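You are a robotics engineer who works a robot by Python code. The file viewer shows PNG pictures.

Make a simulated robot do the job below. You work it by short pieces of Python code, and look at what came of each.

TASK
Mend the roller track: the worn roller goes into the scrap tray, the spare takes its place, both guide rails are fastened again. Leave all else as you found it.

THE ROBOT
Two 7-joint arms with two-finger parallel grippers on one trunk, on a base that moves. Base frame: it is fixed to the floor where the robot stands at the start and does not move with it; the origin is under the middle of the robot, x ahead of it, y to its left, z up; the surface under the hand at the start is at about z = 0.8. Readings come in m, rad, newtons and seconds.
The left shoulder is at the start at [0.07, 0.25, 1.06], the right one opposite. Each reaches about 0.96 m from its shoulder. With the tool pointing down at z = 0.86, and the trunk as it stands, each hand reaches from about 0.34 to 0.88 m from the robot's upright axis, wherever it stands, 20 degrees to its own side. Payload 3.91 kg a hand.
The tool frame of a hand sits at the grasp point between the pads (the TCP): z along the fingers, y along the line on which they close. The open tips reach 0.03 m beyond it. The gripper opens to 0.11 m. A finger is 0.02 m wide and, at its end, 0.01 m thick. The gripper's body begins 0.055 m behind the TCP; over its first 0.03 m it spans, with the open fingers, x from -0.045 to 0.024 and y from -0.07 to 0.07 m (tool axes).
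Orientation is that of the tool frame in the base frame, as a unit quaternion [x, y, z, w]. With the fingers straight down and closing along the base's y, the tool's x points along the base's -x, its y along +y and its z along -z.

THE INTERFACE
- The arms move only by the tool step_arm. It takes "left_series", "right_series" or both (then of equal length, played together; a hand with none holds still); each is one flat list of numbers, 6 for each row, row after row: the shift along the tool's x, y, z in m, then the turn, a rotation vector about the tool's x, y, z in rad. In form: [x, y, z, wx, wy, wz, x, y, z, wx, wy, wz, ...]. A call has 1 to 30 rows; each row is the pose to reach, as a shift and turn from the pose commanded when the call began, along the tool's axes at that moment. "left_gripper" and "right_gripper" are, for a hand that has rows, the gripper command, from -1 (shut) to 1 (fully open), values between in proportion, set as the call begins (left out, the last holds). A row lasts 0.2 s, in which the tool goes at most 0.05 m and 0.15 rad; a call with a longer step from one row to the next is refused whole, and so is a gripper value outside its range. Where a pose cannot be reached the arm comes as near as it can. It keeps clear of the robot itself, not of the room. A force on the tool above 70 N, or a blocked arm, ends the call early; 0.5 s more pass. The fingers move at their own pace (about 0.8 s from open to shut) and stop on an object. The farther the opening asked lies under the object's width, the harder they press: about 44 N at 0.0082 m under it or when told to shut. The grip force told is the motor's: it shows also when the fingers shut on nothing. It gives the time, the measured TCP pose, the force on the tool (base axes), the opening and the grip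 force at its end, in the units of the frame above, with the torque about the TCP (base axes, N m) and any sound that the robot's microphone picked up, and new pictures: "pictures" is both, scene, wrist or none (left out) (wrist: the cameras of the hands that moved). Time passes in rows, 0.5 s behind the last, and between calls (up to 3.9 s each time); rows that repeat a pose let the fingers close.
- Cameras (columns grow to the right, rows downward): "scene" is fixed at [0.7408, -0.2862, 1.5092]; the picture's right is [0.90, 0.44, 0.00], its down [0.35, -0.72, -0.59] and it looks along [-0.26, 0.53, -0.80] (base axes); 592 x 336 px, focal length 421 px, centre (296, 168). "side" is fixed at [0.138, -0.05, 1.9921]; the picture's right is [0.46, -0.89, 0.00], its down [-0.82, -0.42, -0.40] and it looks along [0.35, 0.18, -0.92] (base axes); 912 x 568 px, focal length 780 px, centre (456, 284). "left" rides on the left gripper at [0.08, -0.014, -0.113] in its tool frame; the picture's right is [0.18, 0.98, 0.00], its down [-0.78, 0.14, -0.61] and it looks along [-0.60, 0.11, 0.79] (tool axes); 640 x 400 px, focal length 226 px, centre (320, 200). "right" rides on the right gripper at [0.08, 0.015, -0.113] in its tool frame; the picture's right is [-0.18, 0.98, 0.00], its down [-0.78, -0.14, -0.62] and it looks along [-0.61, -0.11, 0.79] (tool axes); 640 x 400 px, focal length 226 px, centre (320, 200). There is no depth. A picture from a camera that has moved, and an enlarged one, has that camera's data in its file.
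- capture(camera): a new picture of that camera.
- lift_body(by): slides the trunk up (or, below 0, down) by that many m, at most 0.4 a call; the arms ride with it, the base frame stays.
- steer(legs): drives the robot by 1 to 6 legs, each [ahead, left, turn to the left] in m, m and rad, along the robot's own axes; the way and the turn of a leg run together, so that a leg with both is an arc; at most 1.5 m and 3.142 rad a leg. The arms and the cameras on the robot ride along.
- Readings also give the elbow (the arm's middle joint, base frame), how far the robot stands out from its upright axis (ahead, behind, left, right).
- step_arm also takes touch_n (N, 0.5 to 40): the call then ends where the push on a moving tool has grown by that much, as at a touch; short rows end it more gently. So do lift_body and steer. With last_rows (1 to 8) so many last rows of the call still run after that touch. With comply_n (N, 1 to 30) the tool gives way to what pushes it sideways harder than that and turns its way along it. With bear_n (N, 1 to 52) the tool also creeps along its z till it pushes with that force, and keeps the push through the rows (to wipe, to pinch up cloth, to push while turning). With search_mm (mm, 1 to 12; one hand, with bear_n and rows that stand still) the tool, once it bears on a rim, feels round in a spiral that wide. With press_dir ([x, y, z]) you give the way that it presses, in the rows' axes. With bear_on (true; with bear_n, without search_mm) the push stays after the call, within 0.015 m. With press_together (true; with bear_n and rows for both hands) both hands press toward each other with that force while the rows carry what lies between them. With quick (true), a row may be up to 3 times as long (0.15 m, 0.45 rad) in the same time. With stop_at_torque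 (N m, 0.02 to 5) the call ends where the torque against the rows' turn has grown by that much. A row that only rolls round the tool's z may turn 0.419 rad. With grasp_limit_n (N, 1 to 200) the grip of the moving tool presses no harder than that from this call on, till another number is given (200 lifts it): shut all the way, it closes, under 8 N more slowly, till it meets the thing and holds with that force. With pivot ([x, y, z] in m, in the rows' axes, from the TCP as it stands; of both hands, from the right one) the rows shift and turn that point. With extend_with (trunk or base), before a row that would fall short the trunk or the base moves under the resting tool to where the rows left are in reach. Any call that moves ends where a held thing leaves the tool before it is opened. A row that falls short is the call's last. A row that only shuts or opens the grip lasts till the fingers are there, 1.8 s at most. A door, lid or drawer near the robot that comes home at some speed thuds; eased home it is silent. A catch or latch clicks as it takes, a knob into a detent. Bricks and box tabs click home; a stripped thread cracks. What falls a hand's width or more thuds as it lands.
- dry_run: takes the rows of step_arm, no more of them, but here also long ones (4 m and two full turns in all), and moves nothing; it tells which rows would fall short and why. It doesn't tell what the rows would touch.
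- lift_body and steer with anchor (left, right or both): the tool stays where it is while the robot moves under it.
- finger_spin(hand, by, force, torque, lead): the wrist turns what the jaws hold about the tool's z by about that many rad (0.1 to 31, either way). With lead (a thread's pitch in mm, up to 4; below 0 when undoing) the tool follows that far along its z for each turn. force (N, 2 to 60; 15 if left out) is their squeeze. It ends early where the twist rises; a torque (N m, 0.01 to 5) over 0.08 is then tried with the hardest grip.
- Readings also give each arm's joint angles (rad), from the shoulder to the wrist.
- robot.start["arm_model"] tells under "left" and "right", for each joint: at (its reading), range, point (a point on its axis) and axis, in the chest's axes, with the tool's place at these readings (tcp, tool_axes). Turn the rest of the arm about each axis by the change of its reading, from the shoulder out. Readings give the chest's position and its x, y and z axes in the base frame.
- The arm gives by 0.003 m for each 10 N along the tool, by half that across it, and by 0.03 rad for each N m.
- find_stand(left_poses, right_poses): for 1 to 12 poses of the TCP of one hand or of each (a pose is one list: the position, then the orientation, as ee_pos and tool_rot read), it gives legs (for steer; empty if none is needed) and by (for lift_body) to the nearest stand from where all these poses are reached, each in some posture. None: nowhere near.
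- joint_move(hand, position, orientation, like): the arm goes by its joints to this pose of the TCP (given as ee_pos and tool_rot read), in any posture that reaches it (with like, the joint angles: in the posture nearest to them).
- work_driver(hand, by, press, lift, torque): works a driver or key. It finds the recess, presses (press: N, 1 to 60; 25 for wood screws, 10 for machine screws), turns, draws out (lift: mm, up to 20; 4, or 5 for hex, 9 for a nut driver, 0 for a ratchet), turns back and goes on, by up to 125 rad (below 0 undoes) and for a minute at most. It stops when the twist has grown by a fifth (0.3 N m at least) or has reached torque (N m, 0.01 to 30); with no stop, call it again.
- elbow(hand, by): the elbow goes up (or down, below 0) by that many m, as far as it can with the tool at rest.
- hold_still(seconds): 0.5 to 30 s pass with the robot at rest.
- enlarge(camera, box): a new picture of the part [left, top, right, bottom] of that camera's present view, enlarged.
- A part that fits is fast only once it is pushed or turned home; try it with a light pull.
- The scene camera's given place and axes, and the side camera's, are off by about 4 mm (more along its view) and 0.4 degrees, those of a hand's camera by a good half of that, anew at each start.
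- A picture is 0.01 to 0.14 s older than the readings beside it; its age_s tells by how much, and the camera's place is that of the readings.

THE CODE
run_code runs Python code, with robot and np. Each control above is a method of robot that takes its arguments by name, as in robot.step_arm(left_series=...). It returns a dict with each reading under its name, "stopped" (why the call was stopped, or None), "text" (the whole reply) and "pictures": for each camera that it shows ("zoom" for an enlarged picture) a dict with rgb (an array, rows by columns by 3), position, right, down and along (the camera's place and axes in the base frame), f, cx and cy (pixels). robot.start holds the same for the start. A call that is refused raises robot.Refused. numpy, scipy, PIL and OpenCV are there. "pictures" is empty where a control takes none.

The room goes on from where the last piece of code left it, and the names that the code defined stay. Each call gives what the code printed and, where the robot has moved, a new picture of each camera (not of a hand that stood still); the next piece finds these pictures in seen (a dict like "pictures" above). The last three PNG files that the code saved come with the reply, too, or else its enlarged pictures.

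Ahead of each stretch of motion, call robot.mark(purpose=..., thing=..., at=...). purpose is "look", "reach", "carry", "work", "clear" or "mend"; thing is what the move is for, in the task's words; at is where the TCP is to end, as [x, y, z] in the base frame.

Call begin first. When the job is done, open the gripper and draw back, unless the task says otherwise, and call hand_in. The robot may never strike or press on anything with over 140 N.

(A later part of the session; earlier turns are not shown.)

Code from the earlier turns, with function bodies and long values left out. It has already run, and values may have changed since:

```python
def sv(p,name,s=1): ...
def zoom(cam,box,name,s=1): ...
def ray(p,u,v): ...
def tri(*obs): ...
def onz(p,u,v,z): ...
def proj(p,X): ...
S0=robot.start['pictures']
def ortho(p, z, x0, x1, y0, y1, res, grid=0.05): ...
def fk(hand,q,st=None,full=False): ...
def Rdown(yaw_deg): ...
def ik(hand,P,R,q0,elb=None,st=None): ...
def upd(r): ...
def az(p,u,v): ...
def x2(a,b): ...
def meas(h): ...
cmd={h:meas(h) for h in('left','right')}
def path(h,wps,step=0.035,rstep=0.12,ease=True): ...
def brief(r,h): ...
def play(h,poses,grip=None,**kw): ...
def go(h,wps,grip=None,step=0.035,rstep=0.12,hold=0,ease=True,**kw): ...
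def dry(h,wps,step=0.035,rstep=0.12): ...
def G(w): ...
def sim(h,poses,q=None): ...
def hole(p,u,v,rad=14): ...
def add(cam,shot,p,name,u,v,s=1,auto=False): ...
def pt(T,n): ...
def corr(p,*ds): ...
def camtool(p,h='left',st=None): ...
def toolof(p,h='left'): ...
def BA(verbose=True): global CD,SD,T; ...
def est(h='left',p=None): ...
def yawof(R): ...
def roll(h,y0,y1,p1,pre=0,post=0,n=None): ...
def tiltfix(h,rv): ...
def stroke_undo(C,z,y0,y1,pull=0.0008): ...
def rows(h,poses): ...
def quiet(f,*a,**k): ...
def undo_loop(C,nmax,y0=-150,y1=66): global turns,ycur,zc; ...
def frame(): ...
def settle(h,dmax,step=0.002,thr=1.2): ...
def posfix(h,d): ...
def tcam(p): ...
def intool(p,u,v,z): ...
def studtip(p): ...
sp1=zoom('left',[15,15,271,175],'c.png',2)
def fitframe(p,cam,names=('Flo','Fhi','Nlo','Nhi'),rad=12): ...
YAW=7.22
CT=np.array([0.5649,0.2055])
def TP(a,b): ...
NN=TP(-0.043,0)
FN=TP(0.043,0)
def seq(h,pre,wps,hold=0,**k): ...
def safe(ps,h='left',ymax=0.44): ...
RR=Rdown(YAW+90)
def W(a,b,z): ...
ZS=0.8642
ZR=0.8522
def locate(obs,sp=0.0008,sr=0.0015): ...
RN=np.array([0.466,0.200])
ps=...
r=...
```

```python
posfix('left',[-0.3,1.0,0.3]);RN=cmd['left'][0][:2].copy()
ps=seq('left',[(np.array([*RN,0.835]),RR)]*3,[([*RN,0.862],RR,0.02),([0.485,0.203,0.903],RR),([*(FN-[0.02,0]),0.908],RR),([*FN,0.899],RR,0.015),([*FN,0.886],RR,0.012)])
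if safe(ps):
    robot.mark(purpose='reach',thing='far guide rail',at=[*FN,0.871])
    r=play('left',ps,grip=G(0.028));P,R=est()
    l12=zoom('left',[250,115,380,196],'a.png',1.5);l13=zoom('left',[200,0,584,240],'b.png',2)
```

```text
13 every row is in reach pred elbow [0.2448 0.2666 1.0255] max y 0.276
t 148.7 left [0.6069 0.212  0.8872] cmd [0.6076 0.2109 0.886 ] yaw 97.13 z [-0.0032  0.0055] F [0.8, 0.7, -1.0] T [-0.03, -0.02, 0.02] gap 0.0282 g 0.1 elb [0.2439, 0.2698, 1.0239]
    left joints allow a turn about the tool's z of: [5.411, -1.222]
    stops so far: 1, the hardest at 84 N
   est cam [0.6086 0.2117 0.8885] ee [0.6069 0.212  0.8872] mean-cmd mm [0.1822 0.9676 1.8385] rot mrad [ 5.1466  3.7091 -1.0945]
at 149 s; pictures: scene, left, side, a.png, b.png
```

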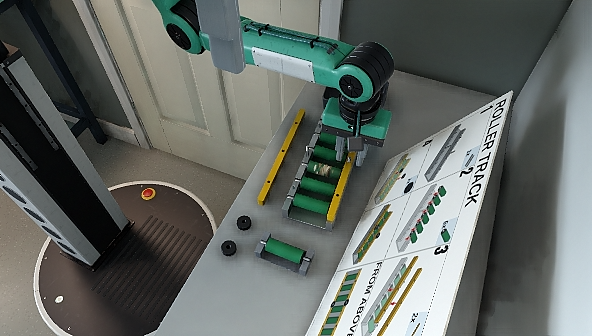

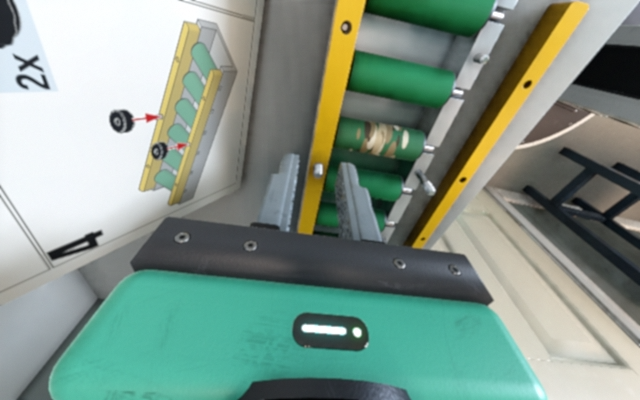

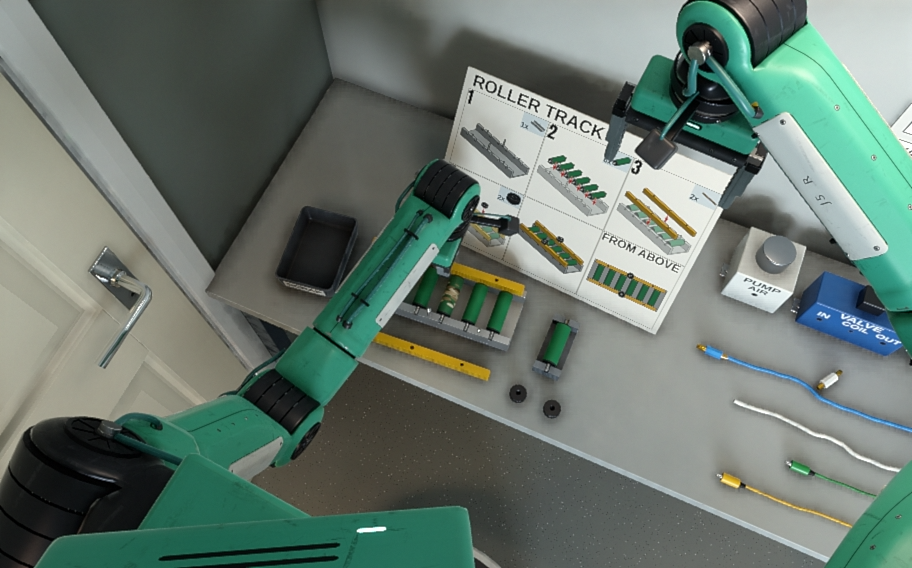

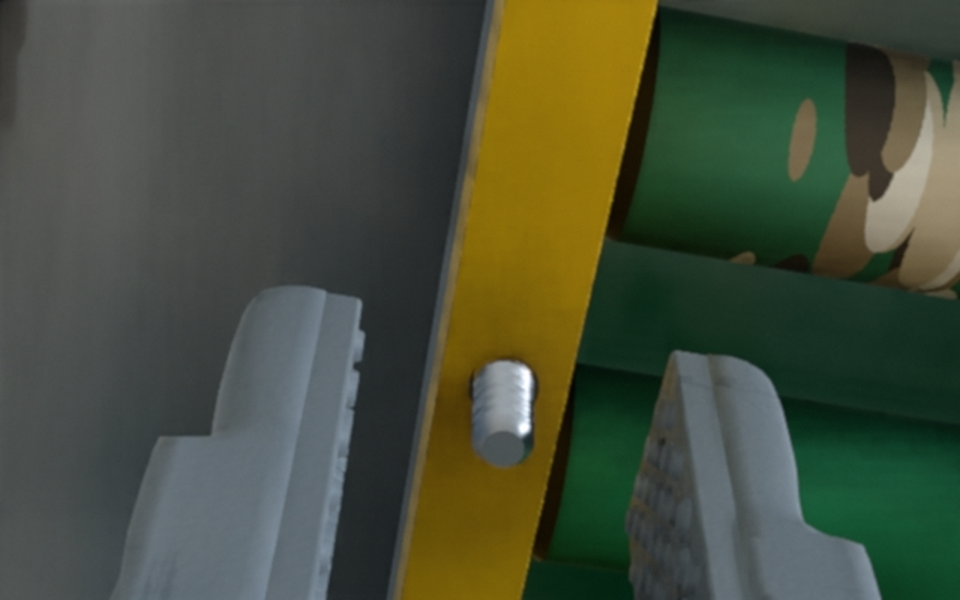

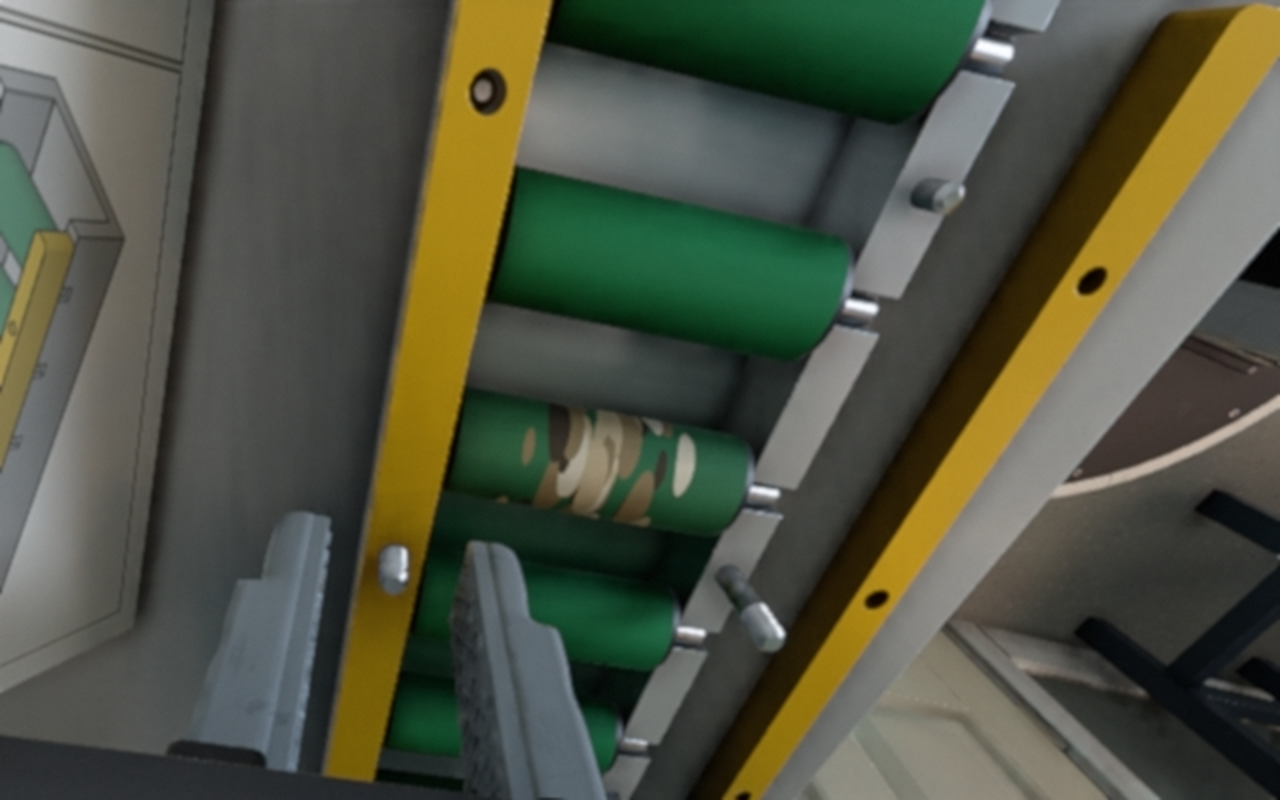

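```python
P,R=locate([(l12,502/1.5,448/1.5,W(.043,0,ZS)),(l13,771/2,641/2,W(-.043,0,ZS)),(l13,487/2,91.5/2,W(.043,-.084,ZR))])
cS=corr(S0['side'],CD['side']);cC=corr(S0['scene'],CD['scene'])
print('board',onz(cS,427,228,0.803),onz(cS,655,334,0.803))
for a,b in(((305,206),(388,81)),((357,218),(382,111)),((329,290),(323,98)),((275,277),(331,71))): print('tray',tri((cS,*a),(cC,*b)))
d=(P-cmd['left'][0])*1000;posfix('left',[d[0],d[1]*0.7,d[2]*0.7])
r=go('left',[([*FN,0.871],RR)],step=0.008);est()
l14=zoom('left',[250,130,380,211],'a.png',1.5)
if abs(r['left_contact_force'][2])<2:
    r=play('left',[cmd['left']],grip=-1,grasp_limit_n=40);est()
    l15=zoom('left',[250,130,380,211],'b.png',1.5);l16f=zoom('left',[200,0,584,240],'c.png',2);frame()
```

```text
located [0.6079 0.21   0.8877] yaw 97.14 minus cmd mm [ 0.38 -0.89  1.72] mrad [ 4.9  4.2 -1.5] res [-0.1 -0.6  0.5  1.3 -0.  -0.2  0.3 -2.3 -0.1 -0.2  0.3 -0.3]
board [0.6724 0.2853 0.803 ] [ 0.6698 -0.1347  0.803 ]
tray (array([0.5981, 0.4773, 0.8419]), [0.0, 0.0])
tray (array([0.6182, 0.3876, 0.8365]), [0.0026, 0.0026])
tray (array([0.4844, 0.3623, 0.8392]), [0.0004, 0.0004])
tray (array([0.4643, 0.4523, 0.8405]), [0.0003, 0.0003])
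t 149.8 left [0.607  0.2109 0.8705] cmd [0.6076 0.2109 0.871 ] yaw 97.29 z [-0.0058  0.0025] F [-0.3, -0.5, 0.6] T [0.0, 0.01, 0.0] gap 0.0282 g 0.1 elb [0.2382, 0.2669, 1.0247]
    left joints allow a turn about the tool's z of: [5.411, -1.222]
    stops so far: 1, the hardest at 84 N
   est cam [0.607  0.2113 0.8718] ee [0.607  0.2109 0.8705] mean-cmd mm [-0.5445  0.181   0.1646] rot mrad [3.736  5.8074 0.1779]
t 150.4 left [0.6067 0.2113 0.8704] cmd [0.6076 0.2109 0.871 ] yaw 97.29 z [-0.0058  0.0025] F [0.6, -0.5, 0.5] T [-0.04, -0.05, 0.0] gap 0.0122 g 43.7 elb [0.2382, 0.2669, 1.0247]
    left_mean force: [0.17, 0.07, 0.25]
    right_mean force: [0.12, 0.16, 0.09]
    left joints allow a turn about the tool's z of: [5.411, -1.222]
    stops so far: 1, the hardest at 84 N
   est cam [0.6068 0.2117 0.8718] ee [0.6067 0.2113 0.8704] mean-cmd mm [-0.83    0.6009  0.1015] rot mrad [3.4727 6.1073 0.2004]
Flo [0.4 1.3]  Fhi hidden  Nlo hidden  Nhi hidden
at 150 s; pictures: scene, left, side, a.png, b.png, c.png
```

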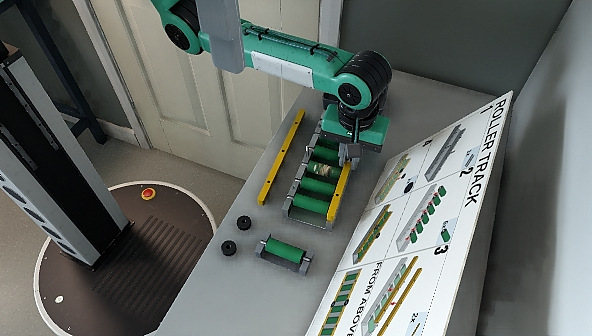

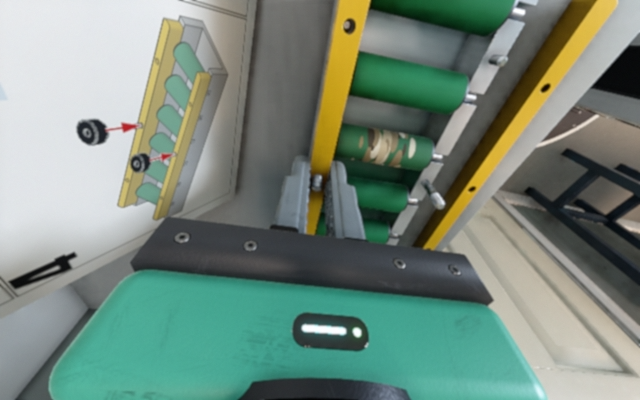

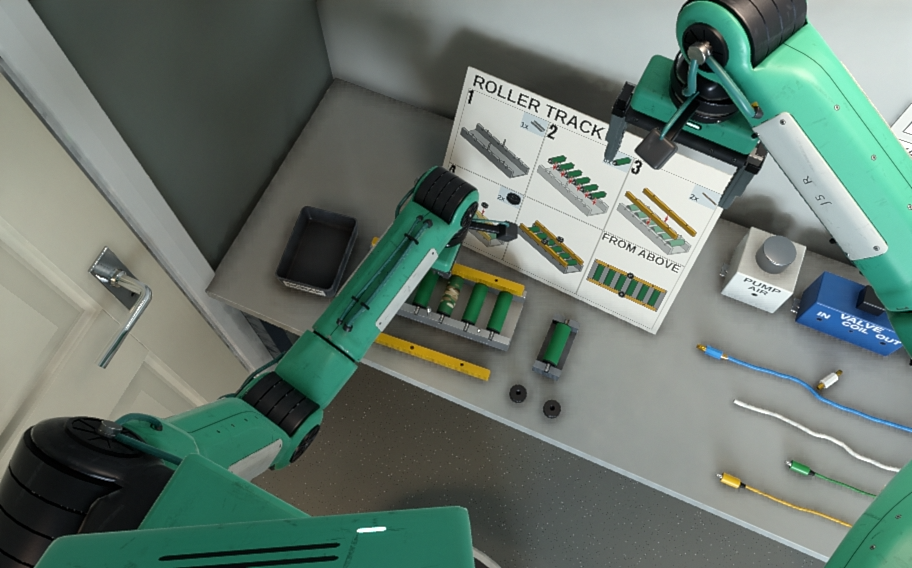

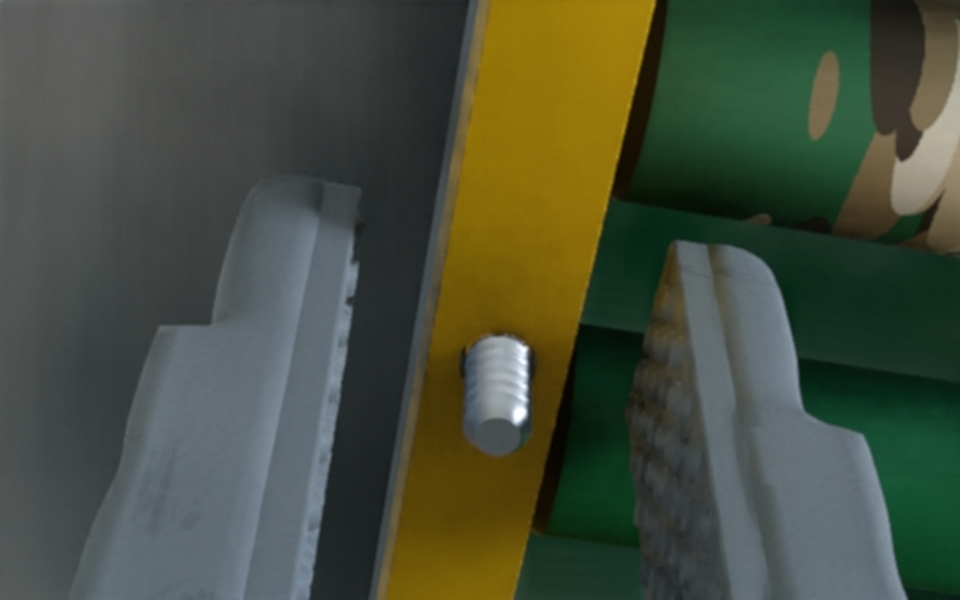

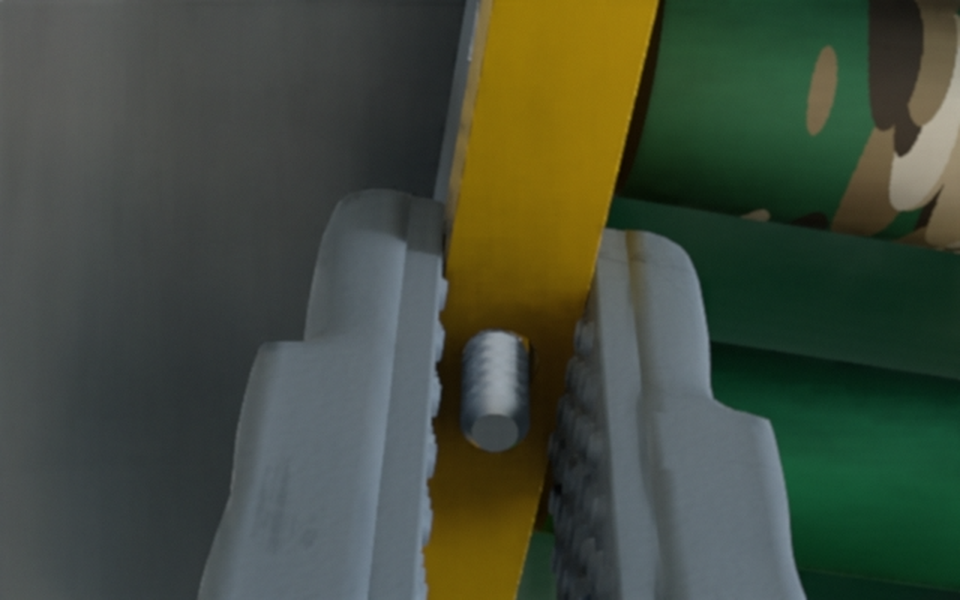

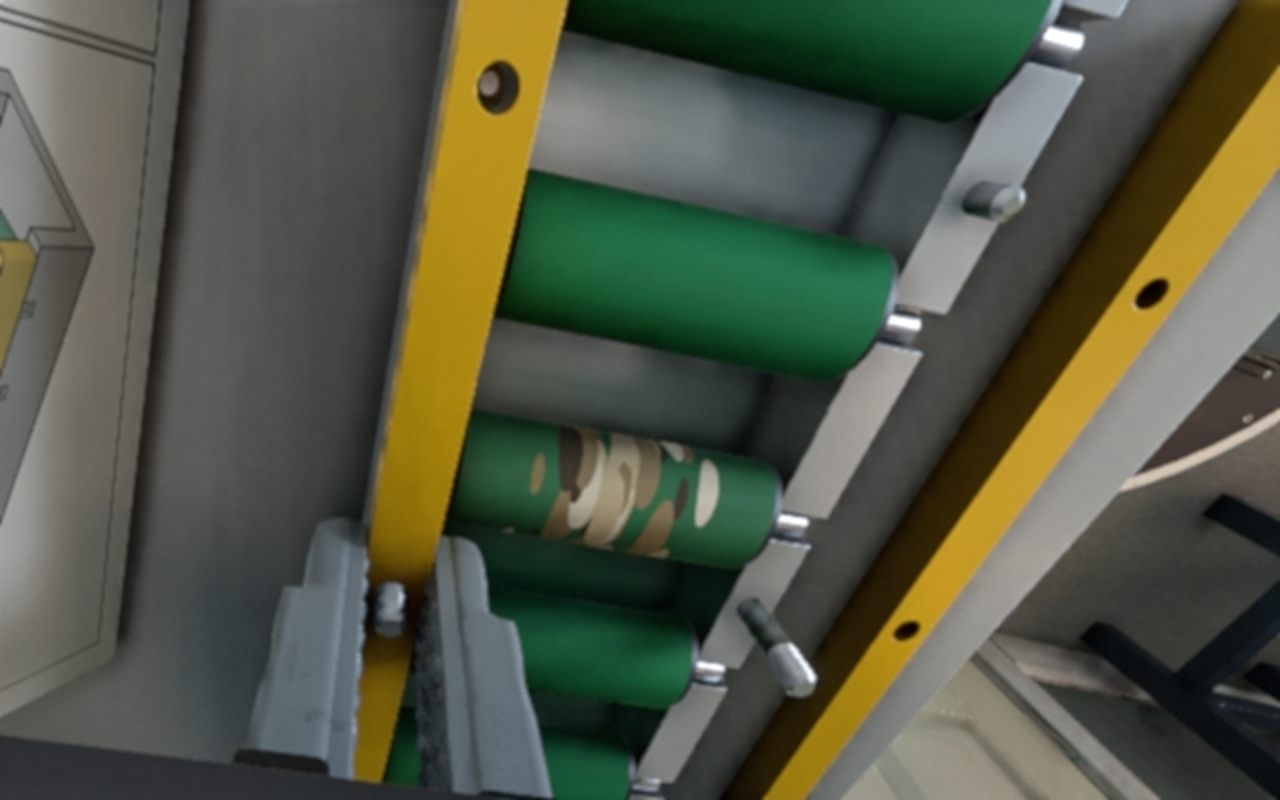

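```python
RF=np.array([0.644,0.322]);RFr=Rdown(92)
robot.mark(purpose='carry',thing='far guide rail',at=[*RF,0.835])
r=go('left',[([*(FN+[0.0002,0]),0.881],RR,0.003),([*(FN+[0.0002,0]),0.907],RR,0.005)],ease=False,touch_n=7);est()
l17f=zoom('left',[250,115,380,196],'x.png',1.5);l18f=zoom('left',[200,0,584,240],'a.png',2);s8f=zoom('scene',[265,95,385,235],'b.png',2)
if not r['stopped'] and r['left_contact_force'][2]>-2.5:
    ps=seq('left',[],[([*(FN+[0.006,0.012]),0.911],RR,0.015),([*(RF-[0.001,0.02]),0.9],RFr,0.03),([*RF,0.868],RFr,0.025),([*RF,0.843],RFr,0.012),([*RF,0.8350],RFr,0.004)],hold=2)
    if safe(ps):
        r=play('left',ps);est()
        s9=zoom('scene',[245,80,415,235],'c.png',2)
```

```text
t 152.6 left [0.6069 0.2121 0.9073] cmd [0.6078 0.2109 0.907 ] yaw 97.29 z [-0.0058  0.0025] F [-0.1, 0.1, -0.3] T [-0.01, 0.0, 0.0] gap 0.0122 g 43.9 elb [0.2422, 0.2656, 1.0274]
    left joints allow a turn about the tool's z of: [5.585, -1.222]
    stops so far: 1, the hardest at 84 N
   est cam [0.6082 0.2121 0.9074] ee [0.6069 0.2121 0.9073] mean-cmd mm [-0.2317  1.1981  0.3627] rot mrad [3.9362 5.0971 0.3994]
13 every row is in reach pred elbow [0.2742 0.3199 1.0482] max y 0.323
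t 155.3 left [0.6433 0.3238 0.8362] cmd [0.644 0.322 0.835] yaw 92.11 z [-0.0029  0.0028] F [-1.4, 0.0, 6.0] T [0.03, 0.15, -0.03] gap 0.0122 g 43.9 elb [0.2709, 0.3253, 1.046]
    left_mean force: [-0.92, 0.52, 4.61]
    right_mean force: [0.0, -0.19, -0.3]
    left joints allow a turn about the tool's z of: [5.061, -1.745]
    stops so far: 1, the hardest at 84 N
   est cam [0.6442 0.3225 0.8372] ee [0.6433 0.3238 0.8362] mean-cmd mm [-0.2397  1.137   1.694 ] rot mrad [3.3139 3.8362 1.3749]
at 155 s; pictures: scene, left, side, a.png, b.png, c.png
```

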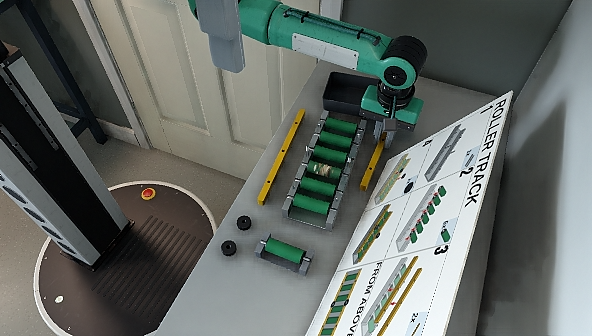

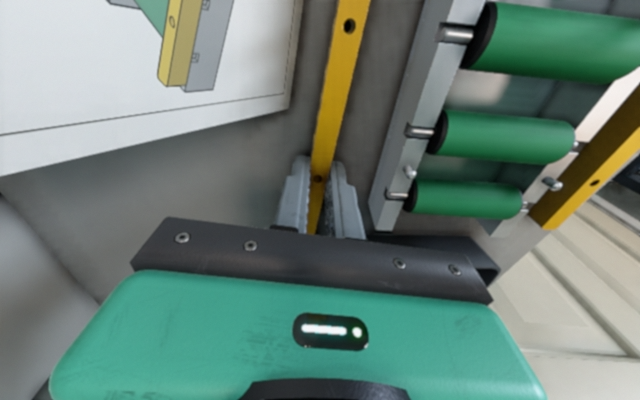

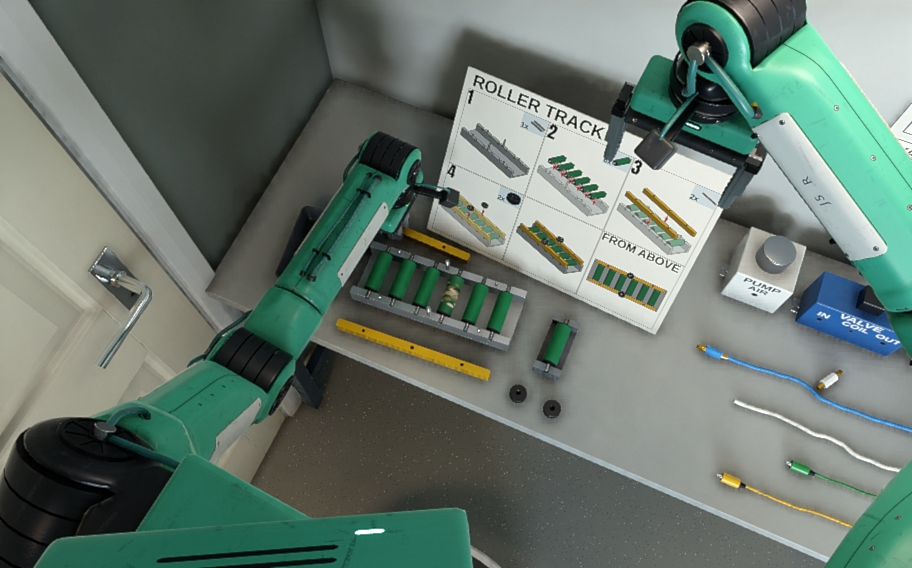

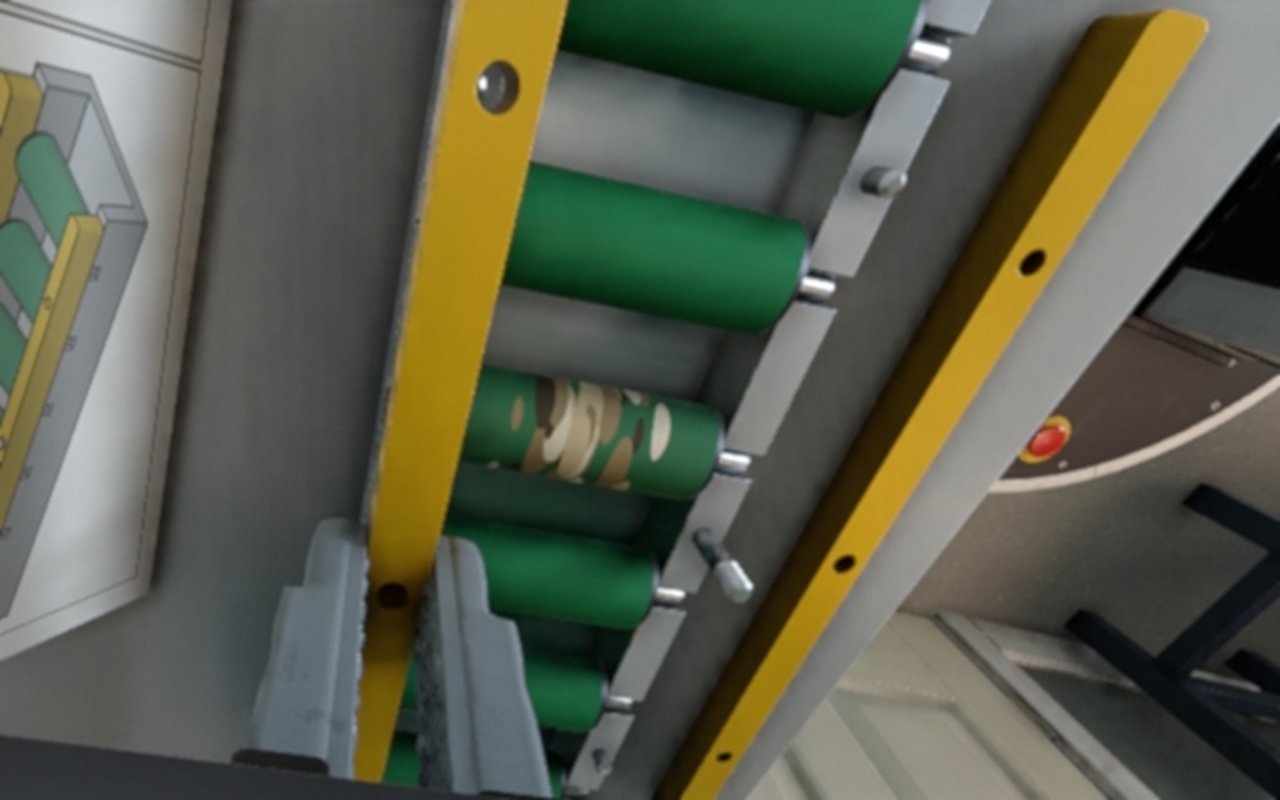

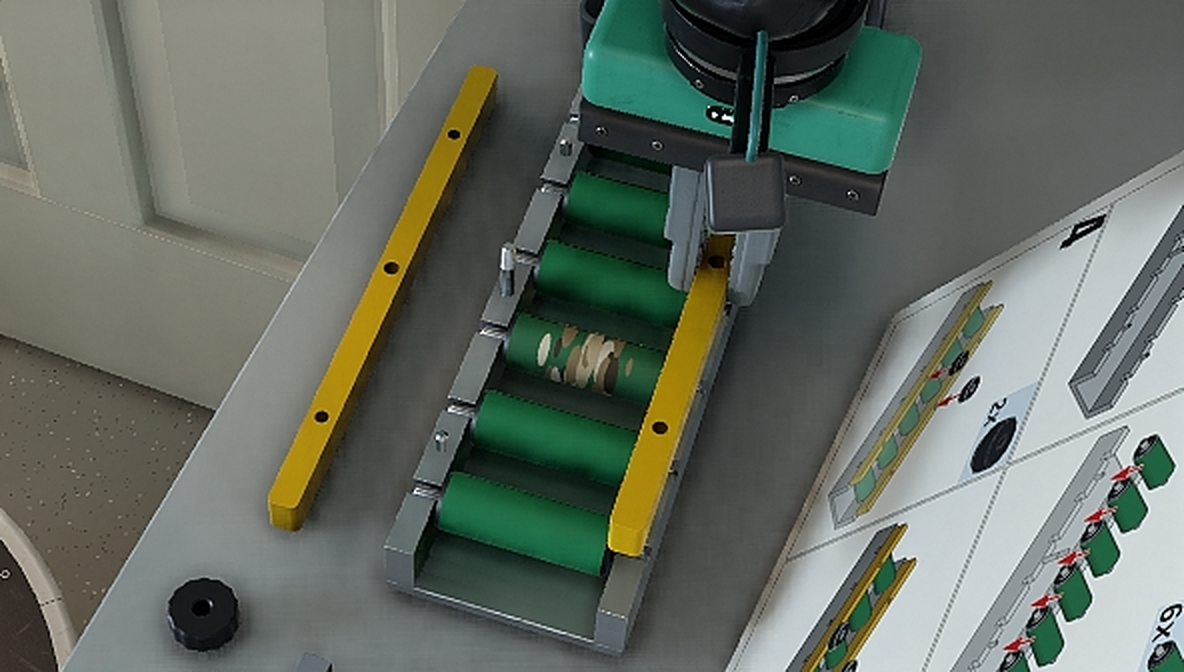

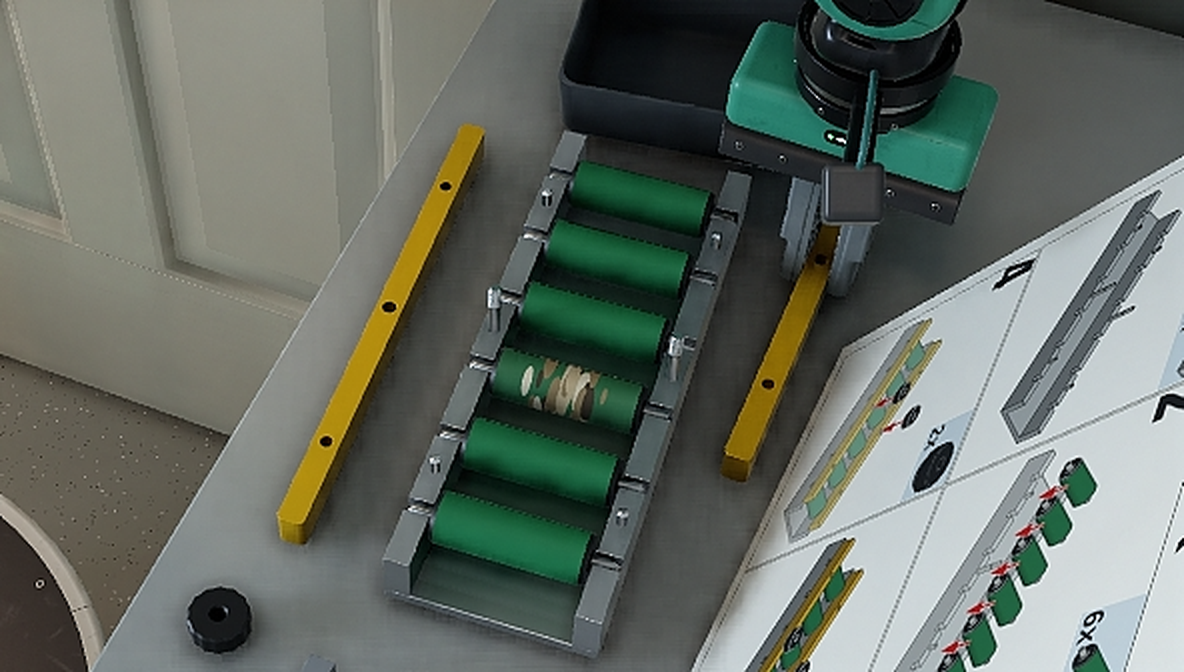

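```python
w1=zoom('side',[395,255,515,330],'a.png',1.3)
w2=zoom('side',[495,310,615,385],'b.png',1.3)
w3=zoom('scene',[245,226,325,278],'c.png',2)
```

```text
at 155 s; pictures: a.png, b.png, c.png
```

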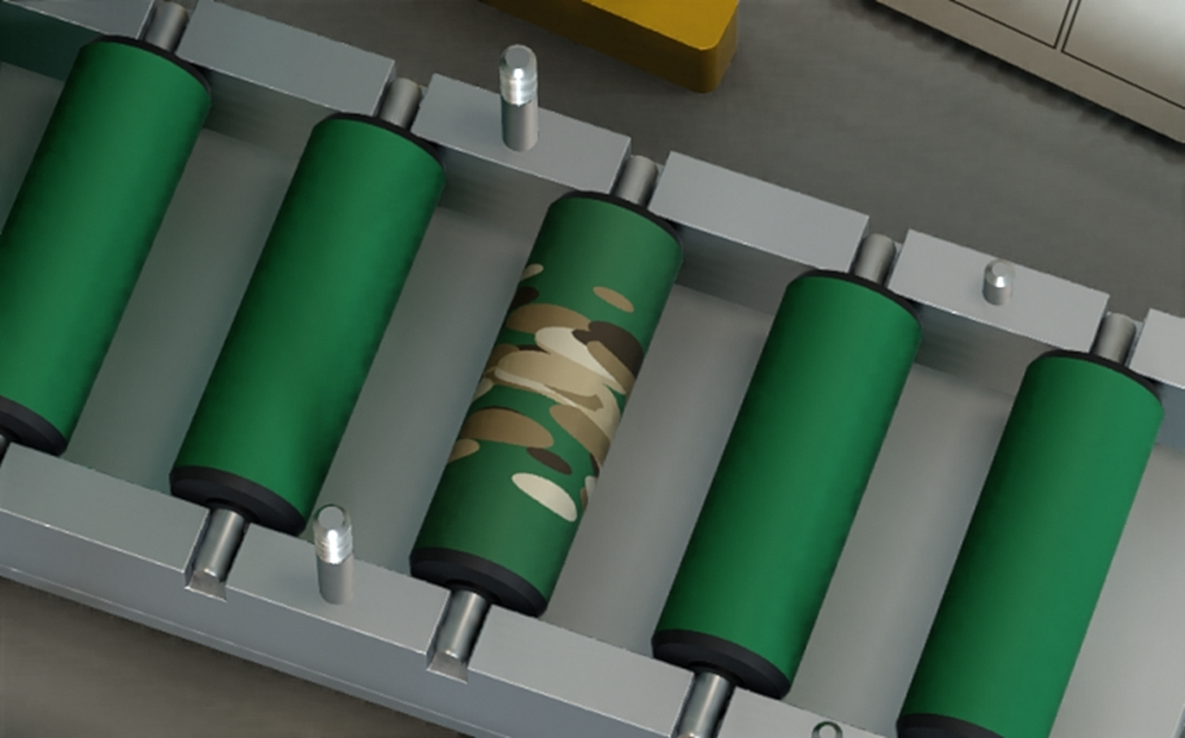

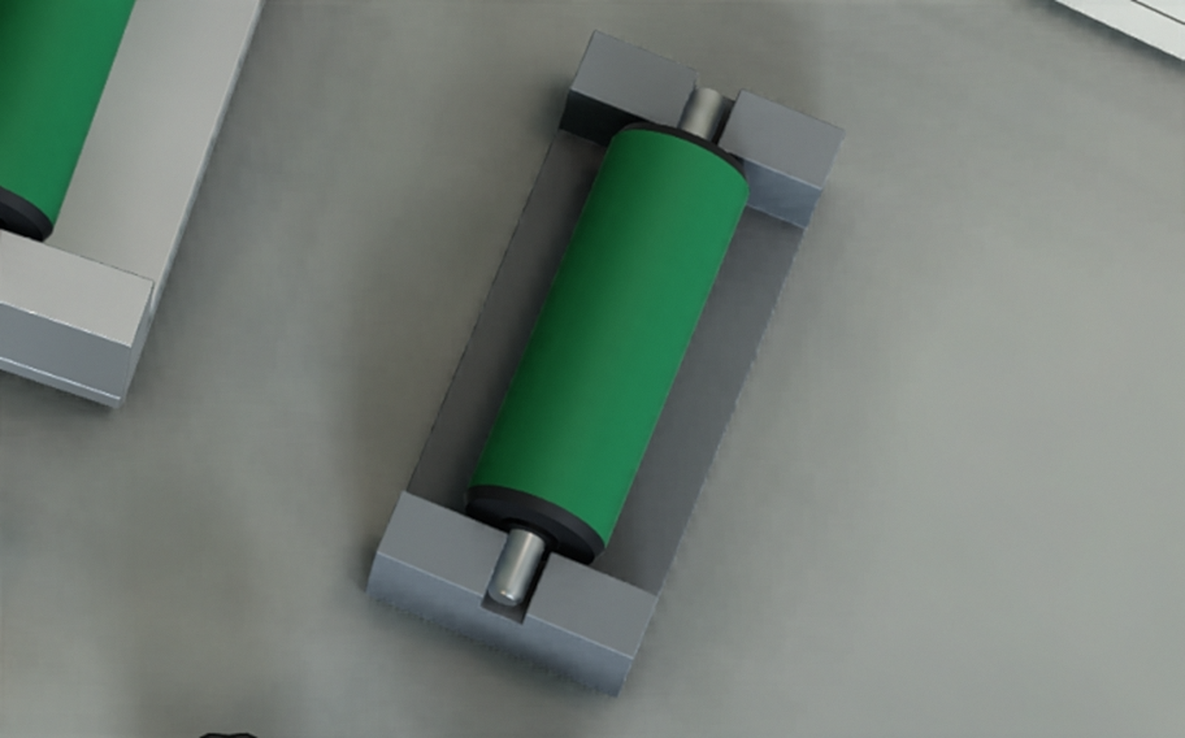

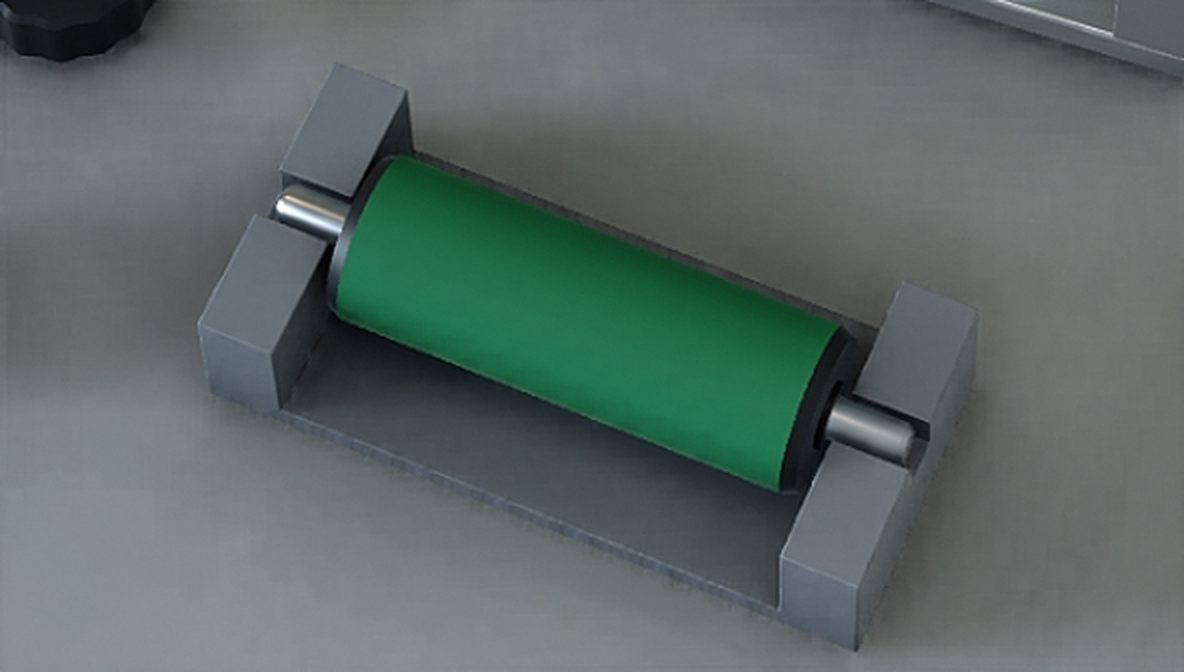

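```python
c1=corr(w1,CD['side']);c2=corr(w2,CD['side']);c3=corr(w3,CD['scene']);c4=corr(sp1,CD['left'])
def loc(X):
    t=np.radians(YAW);d=X[:2]-CT;return (np.array([d@[np.cos(t),np.sin(t)],d@[-np.sin(t),np.cos(t)]])*1000).round(1)
for u,v in((631,138),(670,151),(611,194),(648,208),(427,655),(467,668),(451,589),(492,604)): print('slot',loc(onz(c1,u/1.3,v/1.3,0.835)))
print('studs',loc(onz(c1,518/1.3,57/1.3,ZS)),loc(onz(c1,332/1.3,517/1.3,ZS)))
for u,v in((411,556),(549,598),(548,208),(682,246)): print('edge',loc(onz(c1,u/1.3,v/1.3,0.8315)))
H=[]
for a,b,c in(((845,131),(857,586),(28,50)),((594,30),(978,310),(243,539)),((633,658),(199,322),(1170,353)),((377,552),(335,62),(1150,733)),((821,188),(782,555),(176,90)),((657,599),(271,352),(1057,322))):
    X,e=tri((c2,a[0]/1.3,a[1]/1.3),(c3,b[0]/2,b[1]/2),(c4,c[0]/2,c[1]/2));print(X,e,tri((c2,a[0]/1.3,a[1]/1.3),(c3,b[0]/2,b[1]/2))[0]);H.append(X)
H=np.array(H);SP=H[:4].mean(0);d=H[0]+H[1]-H[2]-H[3];print(SP,np.degrees(np.arctan2(d[1],d[0])))
print('axle end',tri((c2,505/1.3,597/1.3),(c4,1146/2,557/2)))
```

```text
slot [ 48.3 -17.5]
slot [ 48.2 -24.4]
slot [ 37.6 -17.9]
slot [ 37.2 -24.5]
slot [-49.3 -17.7]
slot [-49.2 -24.6]
slot [-37.3 -17.5]
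slot [-37.5 -24.6]
studs [43.   0.2] [-42.7  -0. ]
edge [-32.9  -8.7]
edge [-32.  -32.4]
edge [33.1 -8.3]
edge [ 34.2 -31.5]
[ 0.6238 -0.0208  0.8223] [0.0003, 0.0004, 0.0002] [ 0.6238 -0.0208  0.822 ]
[0.6214 0.0227 0.8222] [0.0004, 0.0005, 0.0002] [0.6214 0.0228 0.8215]
[ 0.5268 -0.0266  0.823 ] [0.0004, 0.0004, 0.0006] [ 0.5265 -0.0265  0.8225]
[0.5243 0.0167 0.8226] [0.0004, 0.0005, 0.0006] [0.5239 0.0168 0.8224]
[ 0.6129 -0.0213  0.8222] [0.0003, 0.0004, 0.0001] [ 0.6129 -0.0213  0.822 ]
[ 0.5376 -0.026   0.8227] [0.0005, 0.0004, 0.0006] [ 0.5373 -0.0259  0.8219]
[ 0.5741 -0.002   0.8225] 3.478923924352479
axle end (array([ 0.5279, -0.0039,  0.8195]), [0.0004, 0.0004])
at 155 s; pictures: none, as the robot has not moved
```

```python
posfix('left',[-0.2,0.8,0.2]);tiltfix('left',[2,3,0]);RF=cmd['left'][0][:2].copy()
WR=TP(0,-0.021);RW=Rdown(YAW)
ps=seq('left',[(np.array([*RF,0.8365]),RFr)]*3,[([*RF,0.866],RFr,0.02),([0.632,0.305,0.905],Rdown(80)),([*(WR+[0.003,0.005]),0.908],Rdown(YAW+3)),([*WR,0.895],RW,0.015),([*WR,0.878],RW,0.012)],rstep=0.14)
if safe(ps):
    robot.mark(purpose='reach',thing='worn roller',at=[*WR,0.855])
    r=play('left',ps,grip=G(0.031));P,R=est()
    l20=zoom('left',[222,80,414,200],'a.png',2)
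```

```text
19 every row is in reach pred elbow [0.2397 0.3548 1.0387] max y 0.357
t 159.4 left [0.5658 0.1842 0.8763] cmd [0.5675 0.1847 0.878 ] yaw 7.22 z [-0.006  -0.0004] F [0.7, 0.1, 0.1] T [0.01, 0.0, -0.02] gap 0.0313 g 0.0 elb [0.2355, 0.3589, 1.0384]
    left joints allow a turn about the tool's z of: [4.014, -2.443]
    stops so far: 1, the hardest at 84 N
   est cam [0.5653 0.1834 0.8775] ee [0.5658 0.1842 0.8763] mean-cmd mm [-1.9919 -0.8729 -1.1203] rot mrad [0.2428 3.3927 0.0255]
at 159 s; pictures: scene, left, side, a.png
```

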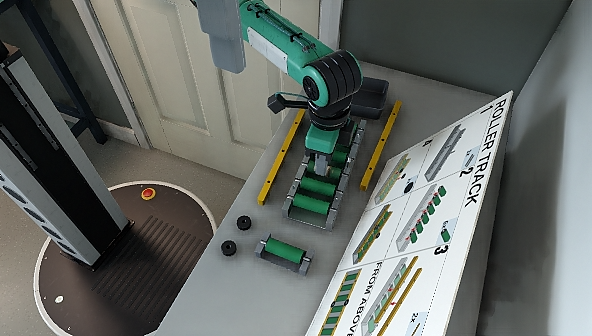

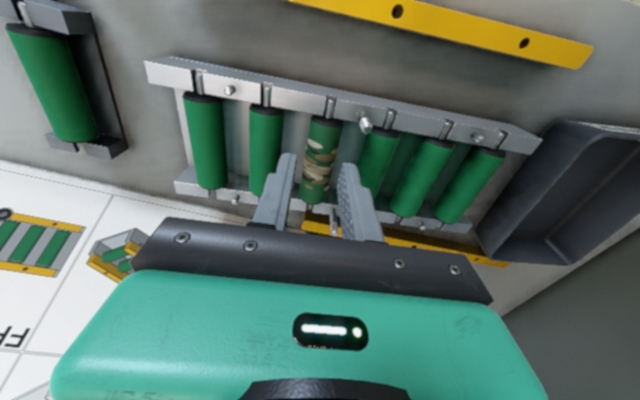

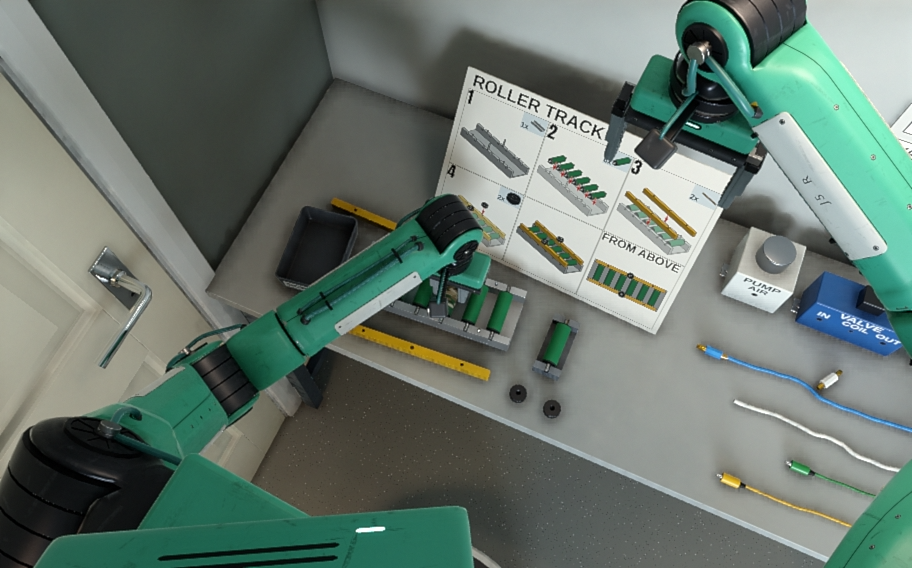

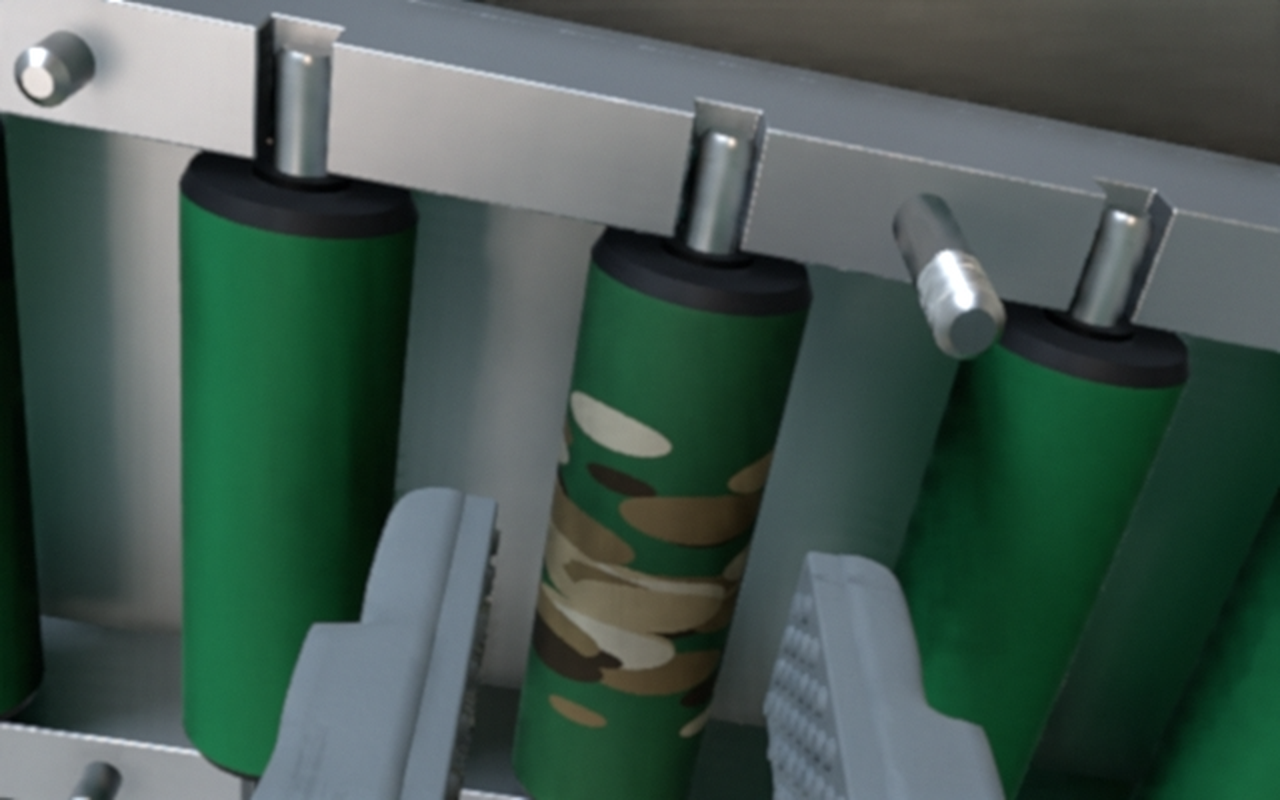

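```python
ZF=0.8352
P,R=locate([(l20,971/2,334/2,W(-.043,0,ZS)),(l20,347,58,W(-.049,-.0245,ZF)),(l20,384,65,W(-.049,-.0175,ZF)),(l20,257/2,13.5,W(-.049,-.0665,ZF)),(l20,168,21,W(-.049,-.0595,ZF)),(l20,1173/2,104,W(-.049,.0245,ZF))])
d=(P-cmd['left'][0])*1000;posfix('left',d*0.7)
r=go('left',[([*WR,0.8555],RW)],step=0.008);est()
if abs(r['left_contact_force'][2])<2:
    r=play('left',[cmd['left']],grip=-1,grasp_limit_n=40);PW,RWm=est()
    l21=zoom('left',[222,95,414,215],'a.png',2);l21b=zoom('left',[222,140,414,260],'b.png',2)
    w4=zoom('side',[395,255,515,330],'x.png',1.3);w5=zoom('scene',[280,140,370,196],'c.png',2)
```

```text
located [0.565  0.1836 0.8781] yaw 7.31 minus cmd mm [-2.56 -1.04  0.08] mrad [0.4 2.5 1.6] res [-0.2 -3.   1.6 -0.1 -0.5 -0.1  0.1  1.  -2.2  1.   1.3  1.7 -0.7 -0.2  1.5  0.1 -0.6  1. ]
t 160.6 left [0.5671 0.186  0.8548] cmd [0.5675 0.1847 0.8555] yaw 7.22 z [-0.0059 -0.0024] F [-0.3, 0.3, -1.0] T [0.02, -0.04, -0.02] gap 0.0313 g 0.1 elb [0.2344, 0.3521, 1.0342]
    left joints allow a turn about the tool's z of: [4.014, -2.443]
    stops so far: 1, the hardest at 84 N
   est cam [0.5682 0.1854 0.8547] ee [0.5671 0.186  0.8548] mean-cmd mm [ 0.0945  1.0537 -0.7453] rot mrad [-1.9788  3.2717  0.864 ]
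t 161.2 left [0.5667 0.1863 0.8551] cmd [0.5675 0.1847 0.8555] yaw 7.22 z [0.0019 0.0021] F [0.4, 1.3, -0.6] T [0.01, 0.06, -0.05] gap 0.0226 g 44.0 elb [0.2323, 0.3537, 1.0337]
    left_mean force: [-0.12, -0.03, -0.03]
    right_mean force: [0.05, 0.26, 0.06]
    left joints allow a turn about the tool's z of: [4.014, -2.443]
    stops so far: 1, the hardest at 84 N
   est cam [0.5683 0.1854 0.8548] ee [0.5667 0.1863 0.8551] mean-cmd mm [-0.0267  1.2061 -0.5303] rot mrad [ 2.1676 -4.0682  1.3567]
at 161 s; pictures: scene, left, side, b.png, x.png, c.png
```

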